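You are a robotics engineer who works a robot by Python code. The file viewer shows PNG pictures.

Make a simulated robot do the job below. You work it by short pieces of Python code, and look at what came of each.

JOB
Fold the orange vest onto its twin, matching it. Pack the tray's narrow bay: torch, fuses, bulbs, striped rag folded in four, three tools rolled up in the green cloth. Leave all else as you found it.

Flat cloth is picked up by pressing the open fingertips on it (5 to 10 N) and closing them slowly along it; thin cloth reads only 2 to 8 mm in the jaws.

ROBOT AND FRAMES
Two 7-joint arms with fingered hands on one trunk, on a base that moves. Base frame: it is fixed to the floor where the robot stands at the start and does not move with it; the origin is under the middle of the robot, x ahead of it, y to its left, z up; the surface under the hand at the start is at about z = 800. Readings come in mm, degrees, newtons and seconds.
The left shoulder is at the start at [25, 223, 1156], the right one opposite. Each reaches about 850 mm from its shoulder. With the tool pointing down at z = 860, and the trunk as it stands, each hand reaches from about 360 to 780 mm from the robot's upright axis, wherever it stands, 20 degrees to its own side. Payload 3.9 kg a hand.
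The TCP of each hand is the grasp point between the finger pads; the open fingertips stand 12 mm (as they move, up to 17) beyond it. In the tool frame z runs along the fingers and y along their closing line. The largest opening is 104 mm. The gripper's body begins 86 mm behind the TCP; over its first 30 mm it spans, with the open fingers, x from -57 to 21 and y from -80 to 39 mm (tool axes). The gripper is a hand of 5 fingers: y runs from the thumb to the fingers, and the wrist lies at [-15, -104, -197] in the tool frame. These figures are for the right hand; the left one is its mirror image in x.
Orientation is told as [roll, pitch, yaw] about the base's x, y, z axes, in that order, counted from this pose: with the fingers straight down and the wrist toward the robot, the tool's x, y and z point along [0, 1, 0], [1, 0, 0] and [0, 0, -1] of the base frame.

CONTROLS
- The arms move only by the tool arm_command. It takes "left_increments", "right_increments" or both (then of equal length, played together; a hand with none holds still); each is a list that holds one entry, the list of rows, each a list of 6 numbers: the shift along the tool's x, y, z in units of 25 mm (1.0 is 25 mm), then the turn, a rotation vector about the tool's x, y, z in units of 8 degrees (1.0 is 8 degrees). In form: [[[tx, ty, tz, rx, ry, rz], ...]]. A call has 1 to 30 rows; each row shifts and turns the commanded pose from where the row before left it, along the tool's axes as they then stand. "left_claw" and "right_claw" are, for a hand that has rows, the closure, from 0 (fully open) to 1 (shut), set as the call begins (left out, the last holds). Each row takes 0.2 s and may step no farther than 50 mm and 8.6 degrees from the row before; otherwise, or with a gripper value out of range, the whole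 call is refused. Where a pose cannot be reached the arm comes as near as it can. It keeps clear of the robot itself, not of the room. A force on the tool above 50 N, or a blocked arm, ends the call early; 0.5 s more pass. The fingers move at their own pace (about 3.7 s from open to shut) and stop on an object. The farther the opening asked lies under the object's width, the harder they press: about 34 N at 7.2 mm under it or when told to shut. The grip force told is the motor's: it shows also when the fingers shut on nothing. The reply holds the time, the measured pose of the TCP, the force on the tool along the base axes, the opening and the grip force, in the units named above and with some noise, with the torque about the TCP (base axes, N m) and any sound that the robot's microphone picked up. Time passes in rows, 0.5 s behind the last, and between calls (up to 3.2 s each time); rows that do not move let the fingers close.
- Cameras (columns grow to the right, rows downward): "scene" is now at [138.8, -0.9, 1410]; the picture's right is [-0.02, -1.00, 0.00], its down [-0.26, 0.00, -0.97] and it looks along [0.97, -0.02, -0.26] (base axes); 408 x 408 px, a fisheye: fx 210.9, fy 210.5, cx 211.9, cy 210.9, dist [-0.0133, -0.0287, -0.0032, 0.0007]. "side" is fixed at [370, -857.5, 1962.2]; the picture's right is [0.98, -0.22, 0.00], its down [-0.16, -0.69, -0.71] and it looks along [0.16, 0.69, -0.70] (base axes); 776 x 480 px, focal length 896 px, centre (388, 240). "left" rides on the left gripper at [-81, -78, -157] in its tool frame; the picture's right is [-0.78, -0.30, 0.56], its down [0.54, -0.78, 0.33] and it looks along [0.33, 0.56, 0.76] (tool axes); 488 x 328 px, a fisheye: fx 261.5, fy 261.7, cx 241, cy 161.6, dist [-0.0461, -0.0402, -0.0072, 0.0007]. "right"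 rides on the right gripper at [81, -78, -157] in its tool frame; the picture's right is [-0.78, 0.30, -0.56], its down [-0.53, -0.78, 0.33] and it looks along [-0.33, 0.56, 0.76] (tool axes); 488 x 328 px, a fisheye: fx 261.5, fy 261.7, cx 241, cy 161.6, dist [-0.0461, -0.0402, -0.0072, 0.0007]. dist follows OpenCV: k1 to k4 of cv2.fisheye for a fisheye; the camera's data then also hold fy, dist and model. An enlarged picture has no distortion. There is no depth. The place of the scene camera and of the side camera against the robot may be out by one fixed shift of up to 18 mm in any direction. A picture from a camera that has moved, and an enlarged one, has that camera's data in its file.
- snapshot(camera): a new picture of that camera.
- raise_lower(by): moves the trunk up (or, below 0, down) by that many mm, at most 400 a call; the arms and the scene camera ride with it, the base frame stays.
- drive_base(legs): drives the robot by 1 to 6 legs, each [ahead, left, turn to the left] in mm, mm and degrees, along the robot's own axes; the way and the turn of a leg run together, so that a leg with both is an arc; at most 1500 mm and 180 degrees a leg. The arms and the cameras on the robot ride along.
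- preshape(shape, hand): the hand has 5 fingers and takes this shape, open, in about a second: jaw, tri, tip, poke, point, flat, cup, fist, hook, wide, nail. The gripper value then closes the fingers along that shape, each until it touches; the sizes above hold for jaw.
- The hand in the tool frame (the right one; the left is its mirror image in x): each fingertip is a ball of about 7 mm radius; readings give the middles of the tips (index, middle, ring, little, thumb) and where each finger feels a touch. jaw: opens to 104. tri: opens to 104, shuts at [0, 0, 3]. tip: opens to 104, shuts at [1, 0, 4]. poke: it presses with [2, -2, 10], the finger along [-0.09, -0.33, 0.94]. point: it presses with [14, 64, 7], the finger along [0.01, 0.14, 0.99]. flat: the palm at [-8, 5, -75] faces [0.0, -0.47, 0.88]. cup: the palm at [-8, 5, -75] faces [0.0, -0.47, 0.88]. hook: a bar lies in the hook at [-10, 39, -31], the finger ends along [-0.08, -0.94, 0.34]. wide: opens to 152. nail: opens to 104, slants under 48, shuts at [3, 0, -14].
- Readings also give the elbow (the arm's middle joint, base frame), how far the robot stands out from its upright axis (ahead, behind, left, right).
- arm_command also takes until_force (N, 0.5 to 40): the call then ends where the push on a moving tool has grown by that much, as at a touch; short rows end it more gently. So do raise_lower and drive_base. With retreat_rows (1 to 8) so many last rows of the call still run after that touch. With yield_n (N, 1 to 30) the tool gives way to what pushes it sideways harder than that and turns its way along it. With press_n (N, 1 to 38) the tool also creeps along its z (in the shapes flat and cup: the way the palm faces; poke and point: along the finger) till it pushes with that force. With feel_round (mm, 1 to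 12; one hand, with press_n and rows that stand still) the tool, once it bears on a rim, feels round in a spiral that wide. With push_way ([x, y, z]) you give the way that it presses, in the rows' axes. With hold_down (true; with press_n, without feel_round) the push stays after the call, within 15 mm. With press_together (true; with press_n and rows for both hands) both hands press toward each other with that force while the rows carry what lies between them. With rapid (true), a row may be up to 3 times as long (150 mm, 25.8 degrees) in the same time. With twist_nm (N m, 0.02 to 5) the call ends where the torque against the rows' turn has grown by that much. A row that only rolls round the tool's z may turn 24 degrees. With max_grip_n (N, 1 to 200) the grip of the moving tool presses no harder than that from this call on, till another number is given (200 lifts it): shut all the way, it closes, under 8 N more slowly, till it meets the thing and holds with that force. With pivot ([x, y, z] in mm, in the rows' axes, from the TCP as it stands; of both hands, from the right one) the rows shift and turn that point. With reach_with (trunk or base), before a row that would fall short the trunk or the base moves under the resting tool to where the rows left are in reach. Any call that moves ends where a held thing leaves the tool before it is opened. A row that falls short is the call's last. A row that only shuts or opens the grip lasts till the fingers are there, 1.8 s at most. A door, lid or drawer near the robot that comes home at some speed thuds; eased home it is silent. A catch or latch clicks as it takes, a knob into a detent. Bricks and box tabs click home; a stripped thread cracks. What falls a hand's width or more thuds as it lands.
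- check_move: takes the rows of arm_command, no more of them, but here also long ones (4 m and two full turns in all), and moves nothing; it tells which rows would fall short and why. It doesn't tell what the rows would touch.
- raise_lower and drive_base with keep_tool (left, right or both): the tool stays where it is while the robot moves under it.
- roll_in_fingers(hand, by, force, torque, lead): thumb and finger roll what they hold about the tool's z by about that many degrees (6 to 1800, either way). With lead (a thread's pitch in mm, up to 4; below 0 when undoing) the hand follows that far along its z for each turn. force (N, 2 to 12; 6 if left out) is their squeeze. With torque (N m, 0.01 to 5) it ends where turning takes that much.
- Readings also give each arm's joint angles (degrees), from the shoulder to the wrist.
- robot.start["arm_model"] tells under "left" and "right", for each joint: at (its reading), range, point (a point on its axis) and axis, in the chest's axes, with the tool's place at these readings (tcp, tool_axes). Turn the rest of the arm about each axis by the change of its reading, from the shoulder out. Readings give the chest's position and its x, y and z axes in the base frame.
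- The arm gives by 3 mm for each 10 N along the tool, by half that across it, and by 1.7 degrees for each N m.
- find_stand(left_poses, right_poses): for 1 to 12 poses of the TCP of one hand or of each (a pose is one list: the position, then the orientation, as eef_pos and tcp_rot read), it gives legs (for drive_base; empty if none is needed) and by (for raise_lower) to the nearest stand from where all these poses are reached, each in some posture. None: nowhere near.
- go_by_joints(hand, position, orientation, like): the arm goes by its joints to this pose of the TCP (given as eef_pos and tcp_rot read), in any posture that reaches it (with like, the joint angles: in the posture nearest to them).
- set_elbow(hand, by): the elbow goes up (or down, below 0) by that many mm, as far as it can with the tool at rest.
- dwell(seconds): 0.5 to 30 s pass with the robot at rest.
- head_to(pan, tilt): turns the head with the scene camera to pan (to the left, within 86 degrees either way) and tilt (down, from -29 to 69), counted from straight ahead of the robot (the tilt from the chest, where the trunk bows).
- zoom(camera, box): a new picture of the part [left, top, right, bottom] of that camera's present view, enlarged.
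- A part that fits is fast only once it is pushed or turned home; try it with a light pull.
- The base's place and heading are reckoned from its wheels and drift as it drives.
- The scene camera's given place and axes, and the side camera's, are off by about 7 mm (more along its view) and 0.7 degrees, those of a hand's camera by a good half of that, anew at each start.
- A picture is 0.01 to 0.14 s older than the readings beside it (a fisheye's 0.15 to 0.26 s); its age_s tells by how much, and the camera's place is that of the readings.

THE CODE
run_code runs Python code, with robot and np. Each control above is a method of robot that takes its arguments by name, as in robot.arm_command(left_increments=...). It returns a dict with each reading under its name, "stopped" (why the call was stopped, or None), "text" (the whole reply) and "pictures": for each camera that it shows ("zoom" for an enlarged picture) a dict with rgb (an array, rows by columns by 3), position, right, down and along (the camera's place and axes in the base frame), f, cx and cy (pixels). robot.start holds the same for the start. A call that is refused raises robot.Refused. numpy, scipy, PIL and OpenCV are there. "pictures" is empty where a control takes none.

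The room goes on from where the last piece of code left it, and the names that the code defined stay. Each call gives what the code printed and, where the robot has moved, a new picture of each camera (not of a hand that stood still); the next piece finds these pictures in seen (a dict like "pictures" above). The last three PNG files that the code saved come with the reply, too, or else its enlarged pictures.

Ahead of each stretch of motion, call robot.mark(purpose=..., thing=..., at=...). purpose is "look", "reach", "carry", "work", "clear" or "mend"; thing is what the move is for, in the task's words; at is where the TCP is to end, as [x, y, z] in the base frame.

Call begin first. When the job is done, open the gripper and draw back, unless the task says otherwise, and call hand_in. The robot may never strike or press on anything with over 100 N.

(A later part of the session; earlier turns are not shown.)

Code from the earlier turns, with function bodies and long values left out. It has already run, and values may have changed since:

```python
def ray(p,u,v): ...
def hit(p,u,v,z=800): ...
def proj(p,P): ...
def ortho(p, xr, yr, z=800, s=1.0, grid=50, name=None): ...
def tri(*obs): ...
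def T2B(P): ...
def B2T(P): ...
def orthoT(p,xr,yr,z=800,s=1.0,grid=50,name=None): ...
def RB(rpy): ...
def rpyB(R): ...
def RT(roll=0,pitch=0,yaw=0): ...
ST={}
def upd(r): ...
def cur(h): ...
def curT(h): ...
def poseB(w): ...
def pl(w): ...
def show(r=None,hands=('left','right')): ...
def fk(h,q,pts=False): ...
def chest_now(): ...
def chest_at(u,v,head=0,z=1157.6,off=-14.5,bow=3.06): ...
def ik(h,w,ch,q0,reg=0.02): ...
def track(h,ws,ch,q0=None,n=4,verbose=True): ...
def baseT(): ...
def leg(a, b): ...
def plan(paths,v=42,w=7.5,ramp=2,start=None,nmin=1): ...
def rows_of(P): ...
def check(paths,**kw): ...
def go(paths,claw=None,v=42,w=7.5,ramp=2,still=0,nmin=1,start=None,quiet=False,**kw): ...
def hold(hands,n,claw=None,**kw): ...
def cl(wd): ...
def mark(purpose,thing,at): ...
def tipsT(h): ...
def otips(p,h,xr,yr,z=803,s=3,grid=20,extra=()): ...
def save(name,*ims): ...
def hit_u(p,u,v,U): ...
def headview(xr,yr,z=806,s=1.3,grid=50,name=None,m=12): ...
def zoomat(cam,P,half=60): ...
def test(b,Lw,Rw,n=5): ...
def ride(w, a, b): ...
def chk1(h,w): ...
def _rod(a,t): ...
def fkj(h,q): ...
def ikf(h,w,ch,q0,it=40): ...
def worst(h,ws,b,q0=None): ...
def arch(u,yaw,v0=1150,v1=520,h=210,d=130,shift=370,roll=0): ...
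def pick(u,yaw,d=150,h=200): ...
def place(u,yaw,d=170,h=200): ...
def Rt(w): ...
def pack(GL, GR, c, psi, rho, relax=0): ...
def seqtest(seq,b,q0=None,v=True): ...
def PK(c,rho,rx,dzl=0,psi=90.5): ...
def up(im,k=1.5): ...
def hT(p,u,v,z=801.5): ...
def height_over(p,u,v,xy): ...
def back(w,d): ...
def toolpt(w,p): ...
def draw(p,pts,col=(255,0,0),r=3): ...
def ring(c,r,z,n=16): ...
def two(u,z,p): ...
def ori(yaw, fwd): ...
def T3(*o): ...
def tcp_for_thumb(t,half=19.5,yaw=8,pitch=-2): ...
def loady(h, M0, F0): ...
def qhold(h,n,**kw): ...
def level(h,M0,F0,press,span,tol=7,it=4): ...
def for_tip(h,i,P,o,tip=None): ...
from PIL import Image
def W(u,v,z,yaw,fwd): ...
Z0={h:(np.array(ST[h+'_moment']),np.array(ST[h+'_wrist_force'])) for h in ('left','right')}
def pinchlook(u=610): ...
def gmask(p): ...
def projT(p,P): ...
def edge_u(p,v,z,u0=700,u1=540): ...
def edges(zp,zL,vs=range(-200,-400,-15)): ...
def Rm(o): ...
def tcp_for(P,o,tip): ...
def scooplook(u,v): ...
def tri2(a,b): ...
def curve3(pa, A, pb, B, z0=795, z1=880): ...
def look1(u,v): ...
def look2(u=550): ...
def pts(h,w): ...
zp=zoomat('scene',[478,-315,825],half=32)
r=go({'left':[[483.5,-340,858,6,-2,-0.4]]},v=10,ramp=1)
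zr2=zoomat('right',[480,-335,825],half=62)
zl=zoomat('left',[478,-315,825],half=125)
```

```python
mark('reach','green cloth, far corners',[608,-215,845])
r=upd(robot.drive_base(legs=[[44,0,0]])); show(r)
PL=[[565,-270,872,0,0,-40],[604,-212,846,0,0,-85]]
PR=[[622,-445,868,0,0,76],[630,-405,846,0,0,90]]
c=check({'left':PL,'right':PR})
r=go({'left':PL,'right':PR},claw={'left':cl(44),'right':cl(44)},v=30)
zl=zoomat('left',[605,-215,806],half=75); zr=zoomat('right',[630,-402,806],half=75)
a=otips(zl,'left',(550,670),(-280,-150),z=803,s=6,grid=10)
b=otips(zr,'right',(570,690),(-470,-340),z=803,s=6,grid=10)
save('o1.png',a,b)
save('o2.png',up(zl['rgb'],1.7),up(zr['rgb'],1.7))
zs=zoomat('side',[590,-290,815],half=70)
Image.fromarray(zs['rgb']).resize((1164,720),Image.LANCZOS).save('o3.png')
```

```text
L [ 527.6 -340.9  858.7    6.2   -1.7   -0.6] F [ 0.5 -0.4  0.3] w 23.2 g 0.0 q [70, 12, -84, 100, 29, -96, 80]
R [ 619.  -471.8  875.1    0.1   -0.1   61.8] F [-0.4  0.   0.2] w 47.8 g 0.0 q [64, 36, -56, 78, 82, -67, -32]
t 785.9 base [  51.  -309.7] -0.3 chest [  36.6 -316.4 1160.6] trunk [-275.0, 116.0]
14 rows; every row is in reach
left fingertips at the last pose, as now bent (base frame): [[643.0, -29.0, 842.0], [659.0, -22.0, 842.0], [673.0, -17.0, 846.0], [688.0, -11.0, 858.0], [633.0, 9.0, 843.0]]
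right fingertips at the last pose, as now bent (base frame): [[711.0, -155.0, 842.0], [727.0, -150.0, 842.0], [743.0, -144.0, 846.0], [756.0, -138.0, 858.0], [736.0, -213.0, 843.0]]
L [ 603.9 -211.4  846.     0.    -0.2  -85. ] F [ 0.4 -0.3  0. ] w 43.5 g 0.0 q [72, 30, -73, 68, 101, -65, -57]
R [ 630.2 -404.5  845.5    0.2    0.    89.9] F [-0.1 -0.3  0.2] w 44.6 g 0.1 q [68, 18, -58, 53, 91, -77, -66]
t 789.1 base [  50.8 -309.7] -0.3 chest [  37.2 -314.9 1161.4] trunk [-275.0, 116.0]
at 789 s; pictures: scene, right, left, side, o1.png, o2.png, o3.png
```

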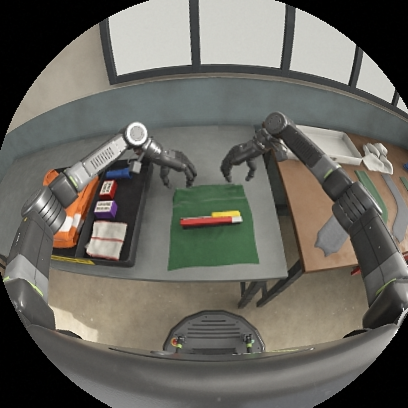

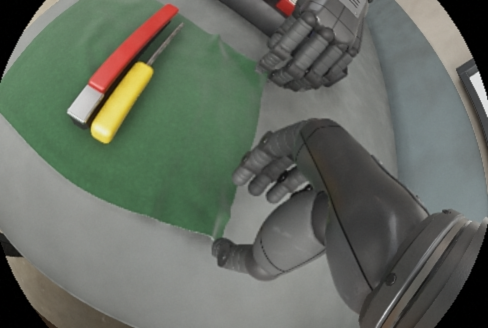

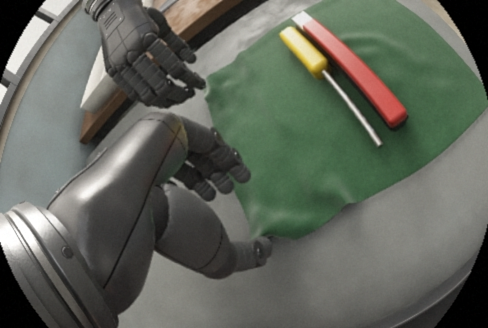

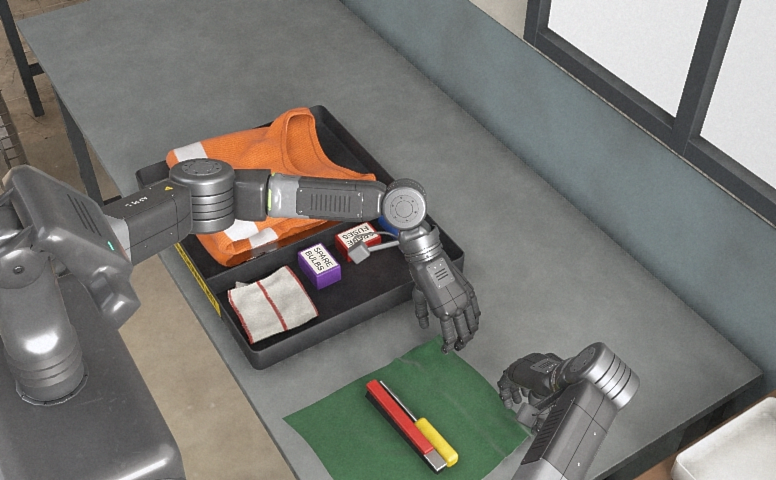

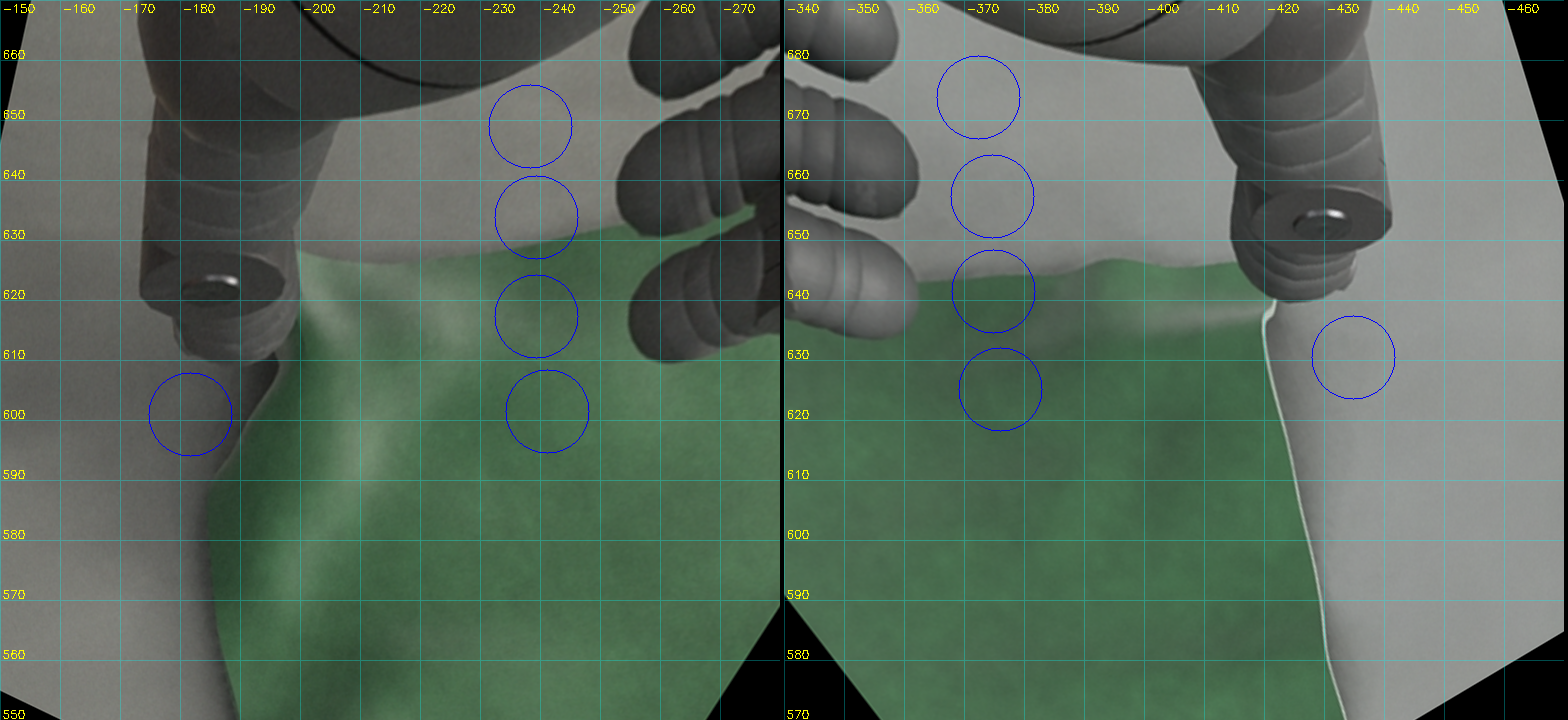

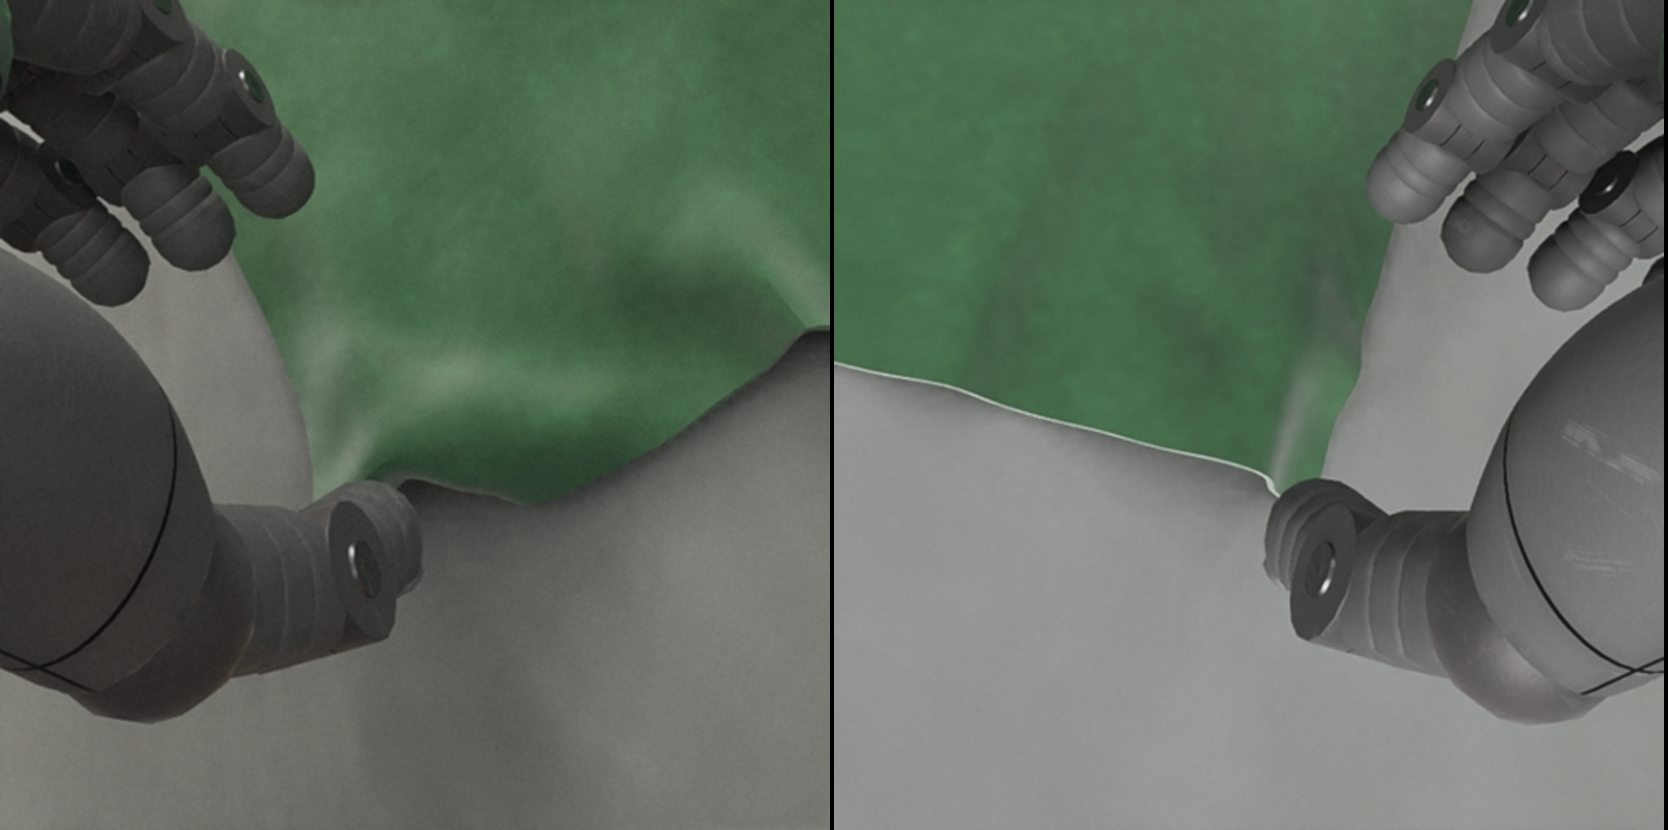

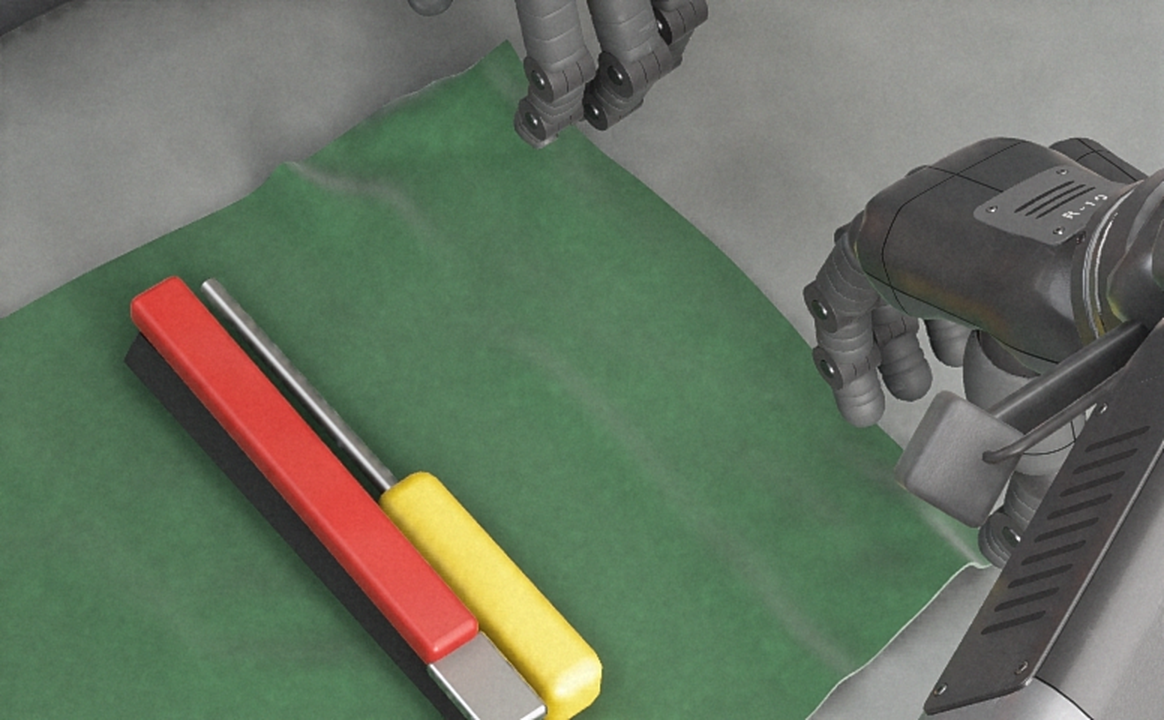

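```python
mark('reach','green cloth, far corners',[609,-207,811])
r=go({'left':[[609,-206,832,0,-0.4,-85],[609,-206,818,0,-0.4,-85]],'right':[[629,-405,832,0,-0.4,90],[629,-405,818,0,-0.4,90]]},v=12,ramp=1,still=2)
for h in ('left','right'): Z0[h]=(np.array(ST[h+'_moment']),np.array(ST[h+'_wrist_force']))
r=hold(['left','right'],3,press_n=9)
for h in ('left','right'): print(h,loady(h,*Z0[h]),np.round(tipsT(h)[[0,1,4]],1).tolist(),ST.get(h+'_touch'))
zl=zoomat('left',[605,-210,806],half=75); zr=zoomat('right',[630,-402,806],half=75)
save('o2.png',up(zl['rgb'],1.7),up(zr['rgb'],1.7))
```

```text
L [ 610.1 -206.9  817.6   -0.    -0.2  -84.9] F [ 0.4 -0.3  0.5] w 43.5 g 0.1 q [70, 29, -74, 64, 102, -64, -61]
R [ 629.3 -404.5  818.2   -0.3   -0.5   89.9] F [-0.2  0.2  0.3] w 44.6 g 0.1 q [66, 18, -57, 51, 90, -75, -69]
t 791.1 base [  50.8 -309.7] -0.3 chest [  37.2 -314.8 1161.4] trunk [-275.0, 116.0]
L [ 609.9 -207.3  811.5    0.1   -0.4  -84.9] F [0.1 0.9 7.5] w 43.7 g 0.1 q [69, 28, -74, 62, 102, -63, -62]
R [ 629.7 -403.3  812.2   -0.5   -0.5   90. ] F [-0.5 -0.9  9.4] w 45.1 g 0.0 q [66, 17, -57, 49, 90, -75, -71]
t 792.3 base [  50.8 -309.7] -0.3 chest [  34.9 -314.7 1161.6] trunk [-275.0, 116.0]
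left (np.float64(11.835242647649068), np.float64(7.009163235004398)) [[607.5, -237.2, 807.3], [623.3, -235.4, 807.5], [607.0, -176.3, 808.1]] [None, None, None, None, [-3.8, -34.4, 12.2]]
right (np.float64(-3.311780970259434), np.float64(9.1114556717699)) [[624.5, -374.9, 808.7], [640.6, -374.4, 809.3], [629.3, -434.7, 809.2]] [None, None, None, None, [3.7, -34.3, 10.8]]
at 792 s; pictures: scene, right, left, side, o2.png
```

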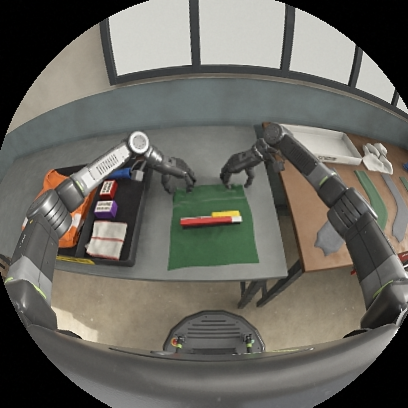

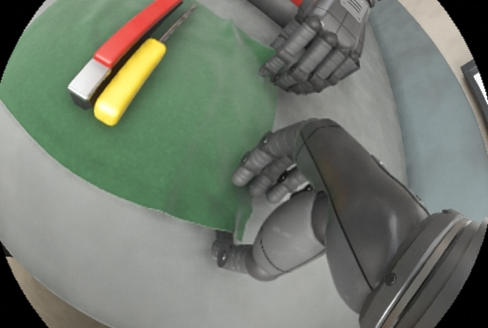

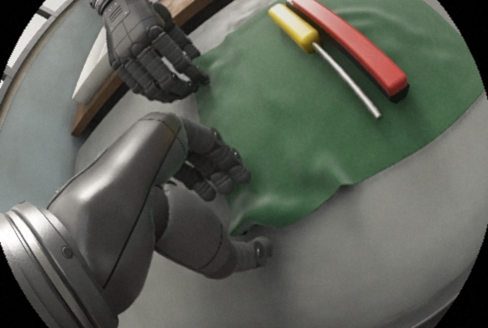

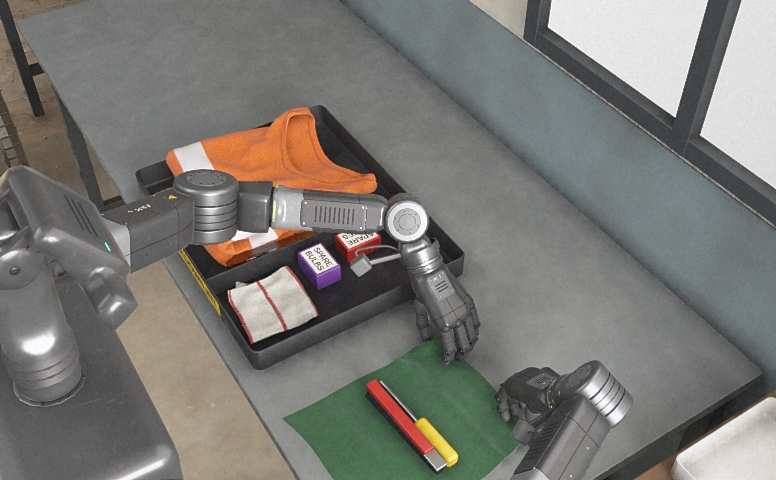

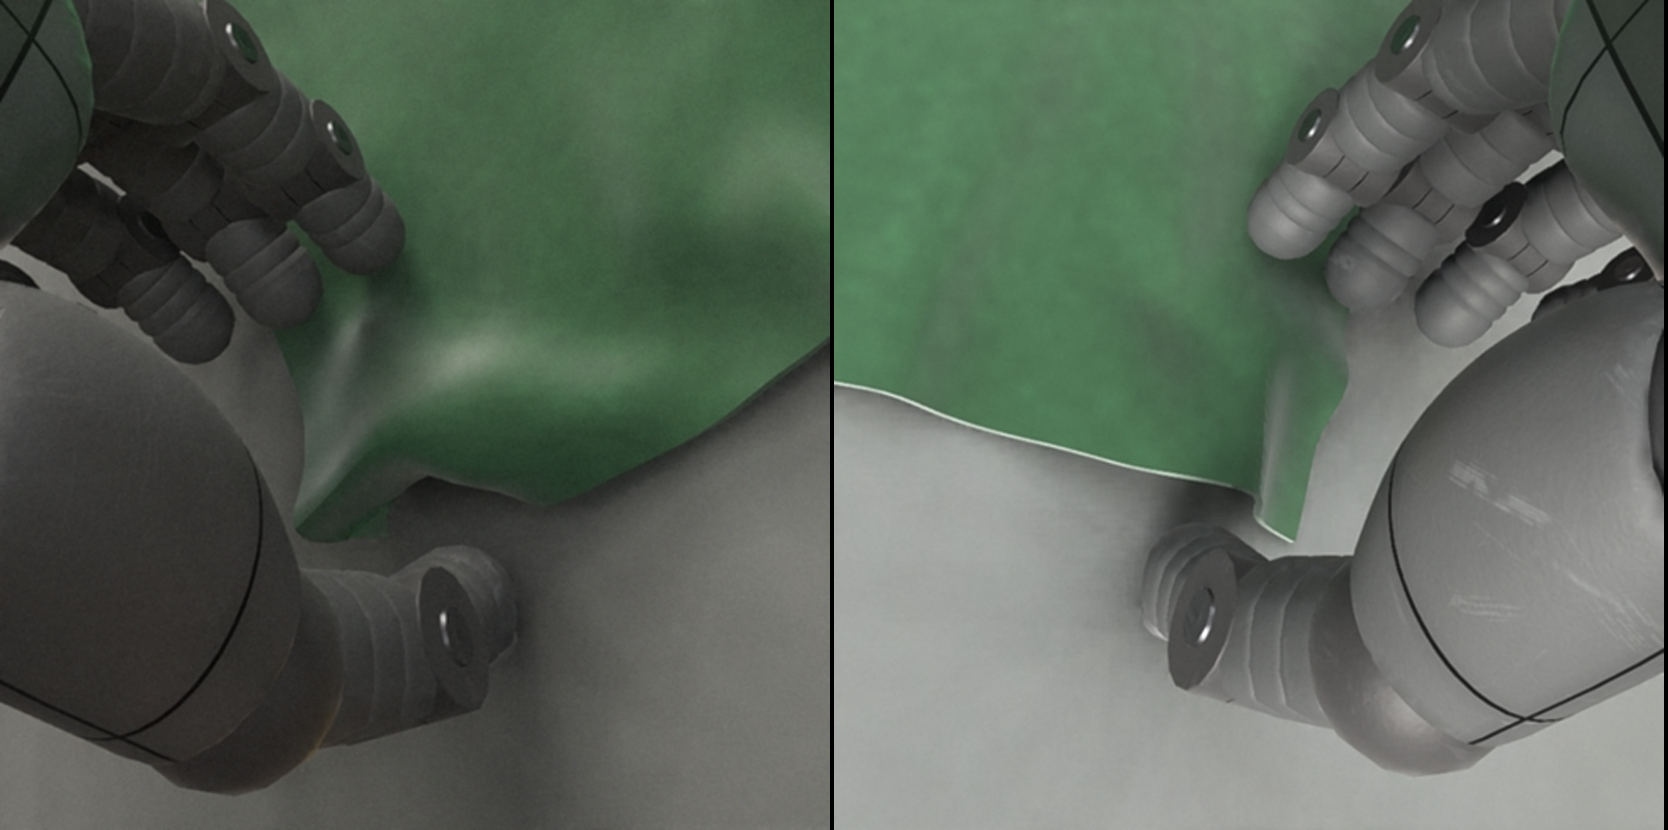

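```python
mark('work','green cloth, far corners',[610,-216,811])
def rowsy(h,n,d): return [[0,d/n/25,0,0,0,0]]*n
r=upd(robot.arm_command(left_increments=[rowsy('left',4,6)],right_increments=[rowsy('right',4,6)],left_claw=cl(22),right_claw=cl(22),press_n=7)); show(r)
for h in ('left','right'): print(h,loady(h,*Z0[h]),np.round(tipsT(h)[[0,1,4]],1).tolist(),ST.get(h+'_touch'))
zl=zoomat('left',[605,-214,806],half=75); zr=zoomat('right',[630,-398,806],half=75)
save('o2.png',up(zl['rgb'],1.7),up(zr['rgb'],1.7))
```

```text
L [ 610.3 -214.   810.5    0.1   -0.6  -85. ] F [ 0.6 -2.   7.4] w 14.7 g 6.5 q [69, 28, -74, 62, 102, -63, -62]
R [ 629.3 -396.4  811.    -0.4   -0.7   90. ] F [0.  2.8 3.9] w 18.6 g 6.4 q [65, 16, -57, 49, 90, -74, -70]
t 793.6 base [  50.9 -309.6] -0.3 chest [  36.  -314.5 1161.5] trunk [-275.0, 116.0]
left (np.float64(18.436965391707265), np.float64(6.882206896112955)) [[606.8, -228.1, 807.2], [622.5, -226.5, 807.7], [608.3, -213.7, 813.3]] [[-10.0, 13.1, 10.8], None, None, None, None]
right (np.float64(26.176952160947135), np.float64(3.5656829672353854)) [[623.0, -383.9, 809.4], [640.8, -383.1, 809.8], [627.1, -397.3, 812.7]] [None, None, None, None, [3.7, -34.3, 10.8]]
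at 794 s; pictures: scene, right, left, side, o2.png
```

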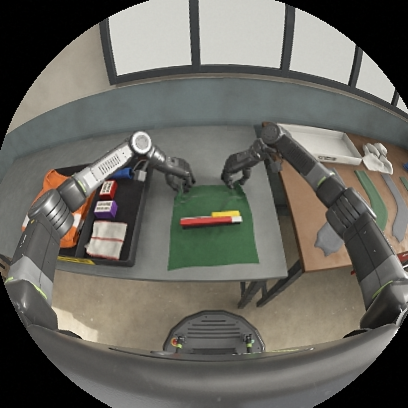

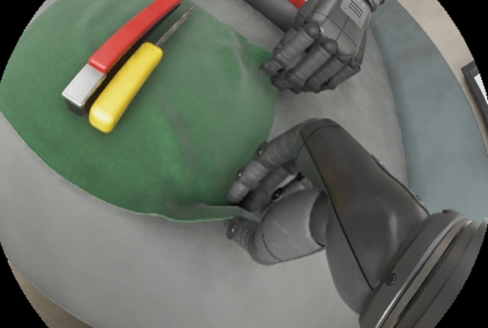

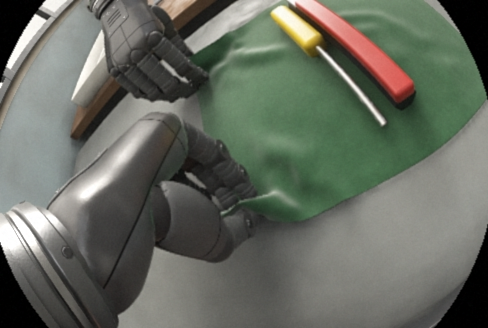

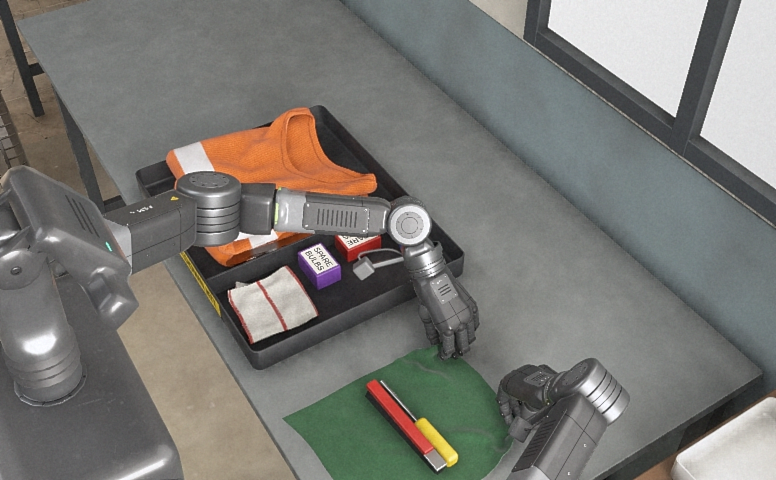

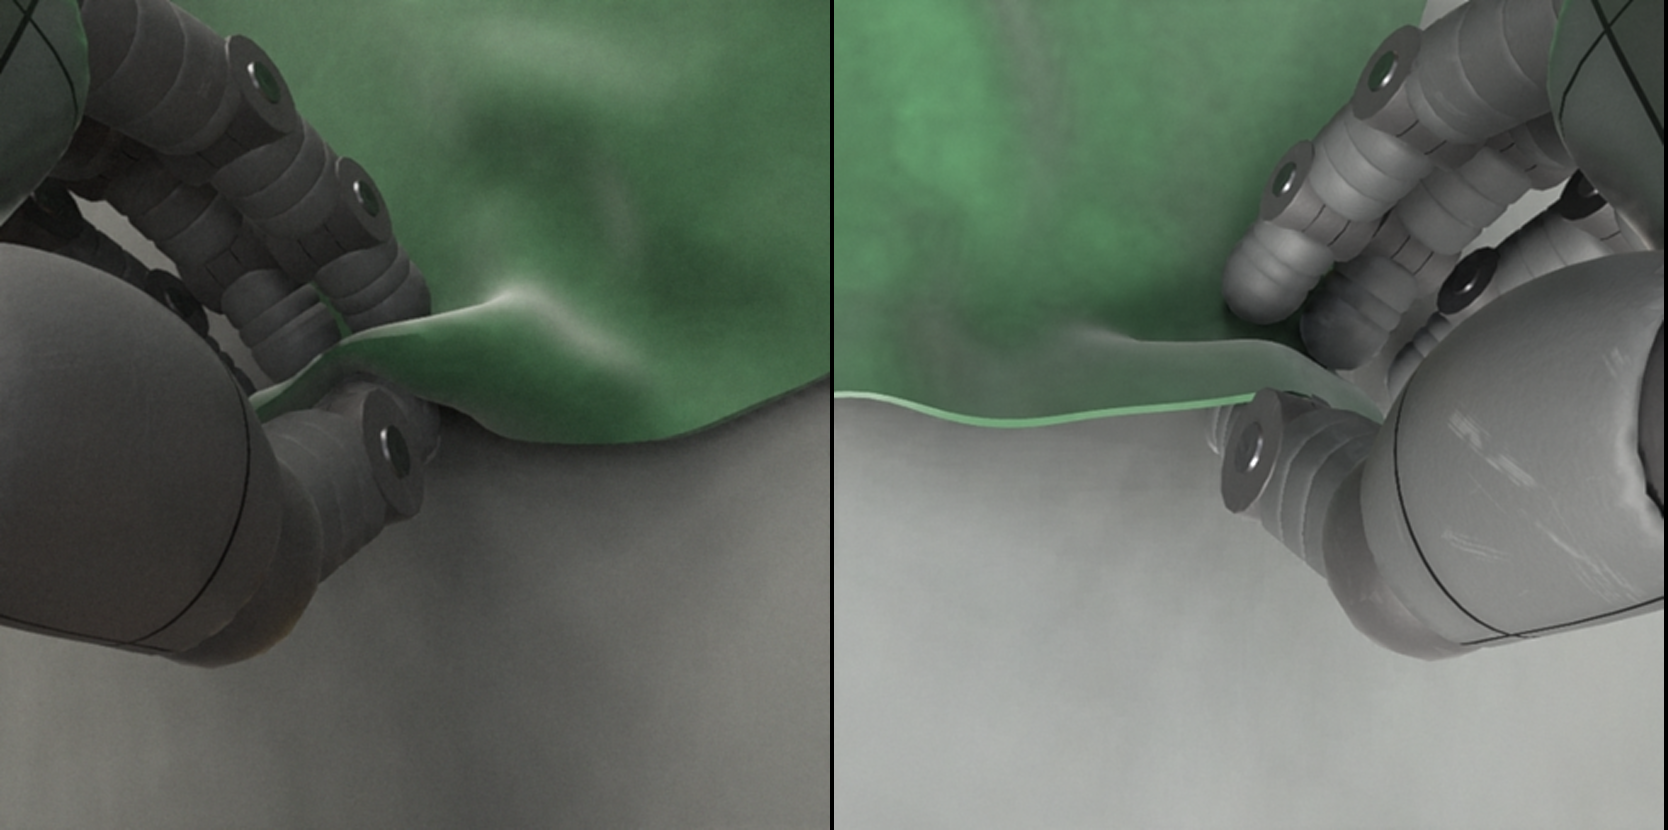

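```python
r=hold(['left','right'],4,claw={'left':1.0,'right':1.0},press_n=4,max_grip_n=200)
for h in ('left','right'): print(h,np.round(tipsT(h)[[0,1,4]],1).tolist(),ST.get(h+'_touch'))
cl_,cr_=curT('left'),curT('right')
r=go({'left':[W(cl_[0]-4,cl_[1]-1,836,-85,3)],'right':[W(cr_[0]-4,cr_[1]+1,836,90,3)]},v=9,ramp=1)
zl=zoomat('left',[605,-218,830],half=85); zr=zoomat('right',[625,-394,830],half=85)
save('o2.png',up(zl['rgb'],1.7),up(zr['rgb'],1.7))
zp=zoomat('scene',[570,-305,825],half=50)
Image.fromarray(zp['rgb']).resize((900,900),Image.LANCZOS).save('o1.png')
```

```text
L [ 610.4 -214.2  811.2    0.1   -0.5  -85. ] F [ 1.1 -2.9  4.2] w 3.7 g 34.2 q [69, 28, -74, 62, 102, -63, -61]
R [ 629.2 -396.2  812.7   -0.4   -0.7   90.2] F [0.4 3.2 5.5] w 5.8 g 34.5 q [66, 16, -57, 49, 90, -74, -70]
t 795.6 base [  50.8 -309.7] -0.3 chest [  35.9 -314.7 1161.5] trunk [-275.0, 116.0]
left [[604.1, -224.4, 807.1], [621.0, -223.1, 807.2], [611.7, -215.2, 812.3]] [[-10.0, 13.1, 10.8], None, None, None, None]
right [[622.9, -383.3, 809.1], [638.8, -387.6, 809.8], [626.2, -391.8, 814.8]] [None, None, None, None, [3.7, -34.3, 10.8]]
L [ 606.1 -214.4  833.5    2.7   -0.2  -85.1] F [ 0.9 -3.1  0.2] w 3.2 g 34.3 q [70, 31, -74, 70, 99, -62, -57]
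R [ 625.4 -395.9  833.4   -2.6    0.1   90.2] F [-0.5  3.   0.1] w 3.5 g 34.2 q [66, 20, -57, 58, 88, -74, -65]
t 796.9 base [  50.8 -309.7] -0.3 chest [  37.1 -314.8 1161.4] trunk [-275.0, 116.0]
at 797 s; pictures: scene, right, left, side, o2.png, o1.png
```

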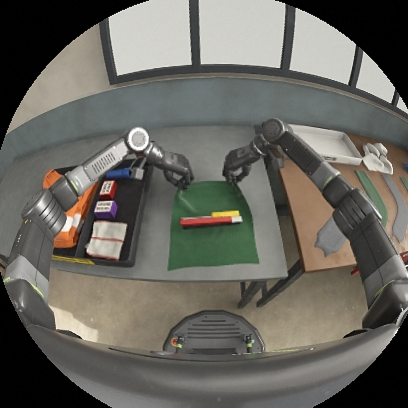

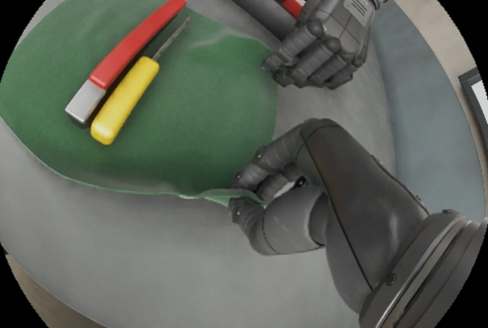

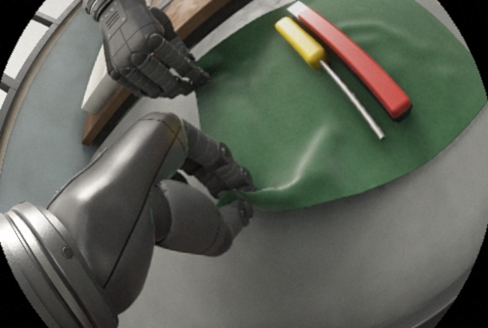

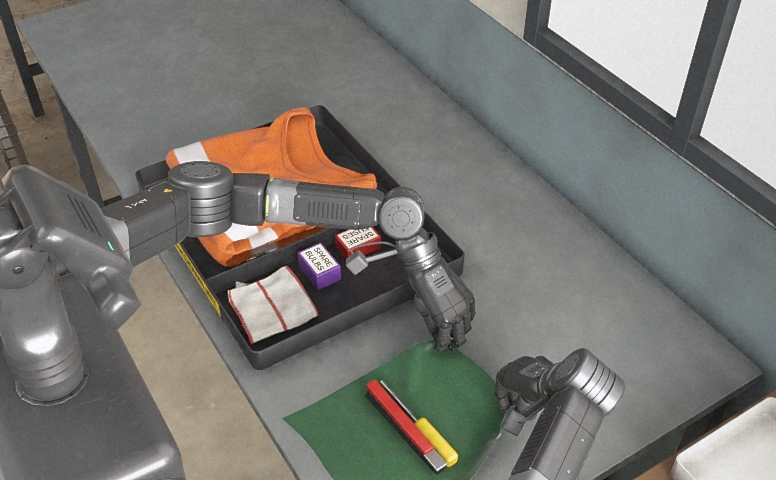

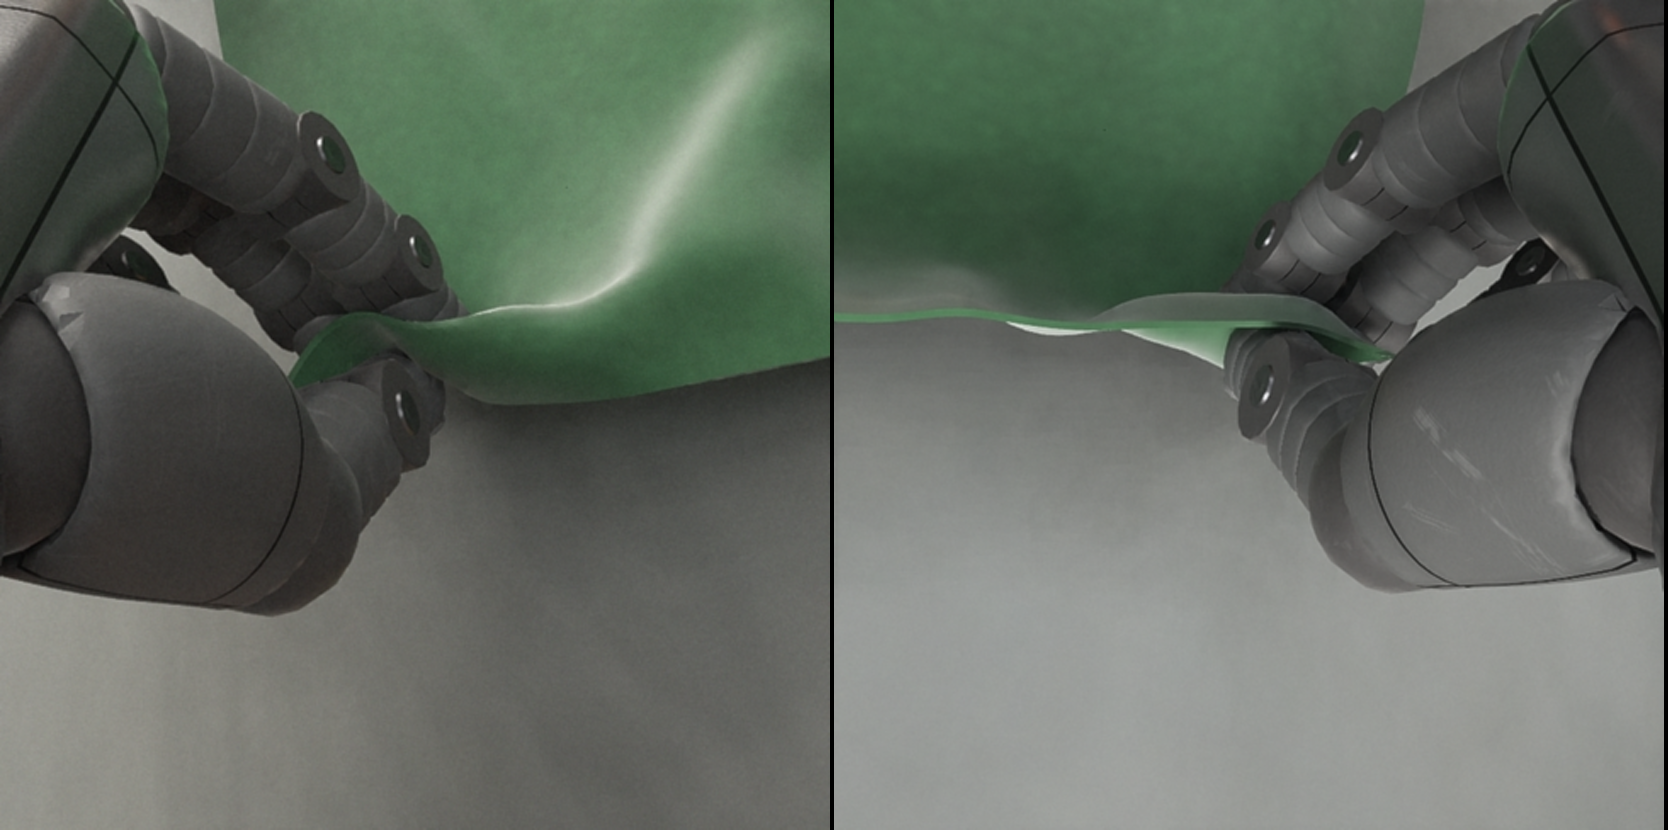

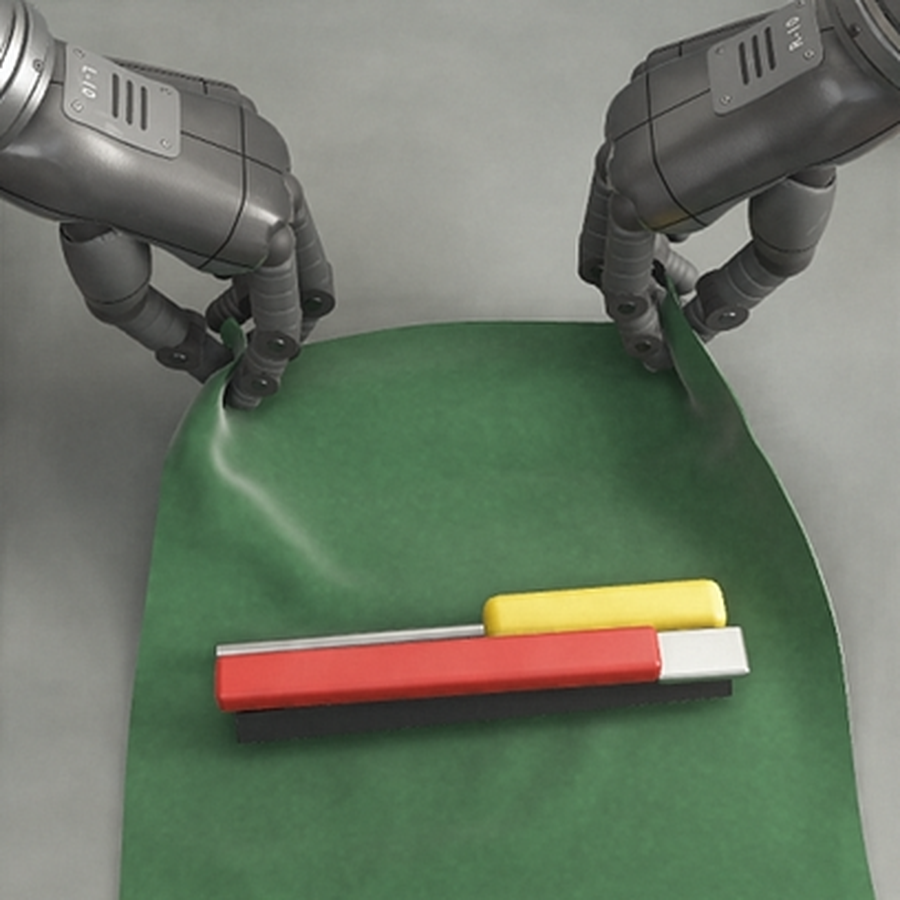

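```python
def hexu(v): return 477+(-316-v)*np.tan(np.radians(6))
def PT(h,s,v,z,lean):
    yaw=-85 if h=='left' else 90; m=-1 if h=='left' else 1
    w=tcp_for([hexu(v)+s,v,z],ori(yaw,lean),[6*m,0,4])
    return [float(x) for x in w]
arcL=[PT('left',103,-218,876,15),PT('left',38,-222,902,30),PT('left',-16,-225,883,42),PT('left',-40,-227,850,52),PT('left',-45,-228,820,55)]
arcR=[PT('right',103,-396,876,15),PT('right',38,-400,902,30),PT('right',-16,-403,883,42),PT('right',-40,-405,850,52),PT('right',-45,-406,820,55)]
for a,b in zip(arcL,arcR): print(np.round(a),np.round(b))
c=check({'left':arcL,'right':arcR},v=30)
print(pts('left',arcL[-1]),pts('right',arcR[-1]))
mark('work','green cloth, far flap over the tools',arcR[-1][:3])
r=go({'left':arcL[:3],'right':arcR[:3]},v=17,w=4,ramp=2)
def look3(P=(490,-313,840),half=56):
    zp=zoomat('scene',list(P),half=half)
    Image.fromarray(zp['rgb']).resize((900,900),Image.LANCZOS).save('o1.png')
    pl_=robot.snapshot(camera='left')['pictures']['left'];pr=robot.snapshot(camera='right')['pictures']['right']
    save('o2.png',up(pl_['rgb'],1.7),up(pr['rgb'],1.7))
    zs=zoomat('side',list(P),half=70)
    Image.fromarray(zs['rgb']).resize((1164,720),Image.LANCZOS).save('o3.png')
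look3()
```

```text
[ 574. -217.  881.   15.   -1.  -85.] [ 593. -396.  881.  -15.    0.   90.]
[ 508. -221.  908.   30.   -2.  -86.] [ 527. -400.  908.  -30.    0.   90.]
[ 453. -224.  890.   42.   -3.  -86.] [ 472. -403.  890.  -42.   -0.   90.]
[ 428. -226.  857.   52.   -4.  -87.] [ 447. -405.  857.  -52.   -0.   90.]
[ 423. -227.  827.   55.   -4.  -87.] [ 442. -406.  827.  -55.    0.   90.]
11 rows; every row is in reach
left fingertips at the last pose, as now bent (base frame): [[476.0, -90.0, 819.0], [486.0, -86.0, 834.0], [488.0, -77.0, 849.0], [488.0, -78.0, 869.0], [473.0, -82.0, 828.0]]
right fingertips at the last pose, as now bent (base frame): [[544.0, -233.0, 819.0], [554.0, -236.0, 834.0], [562.0, -237.0, 850.0], [560.0, -236.0, 869.0], [543.0, -242.0, 827.0]]
{'cam': [244, -157, 846], 'wrist': [265, -123, 945], 'thumb': [367, -168, 860], 'knuck': [362, -268, 862], 'little': [404, -258, 905]} {'cam': [267, -484, 851], 'wrist': [289, -510, 952], 'thumb': [388, -466, 864], 'knuck': [379, -366, 859], 'little': [421, -371, 903]}
L [ 452.6 -224.7  890.2   42.2   -3.3  -86.3] F [ 0.9 -2.2  0.1] w 3.0 g 33.3 q [54, 56, -75, 136, 27, -46, -10]
R [ 470.8 -402.8  889.6  -42.1    0.2   89.9] F [-0.2  1.6 -0.1] w 1.2 g 33.6 q [42, 50, -57, 131, 40, -52, -31]
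t 800.4 base [  50.8 -309.7] -0.3 chest [  34.8 -315.  1161.3] trunk [-275.0, 116.0]
at 800 s; pictures: scene, right, left, side, o1.png, o2.png, o3.png
```

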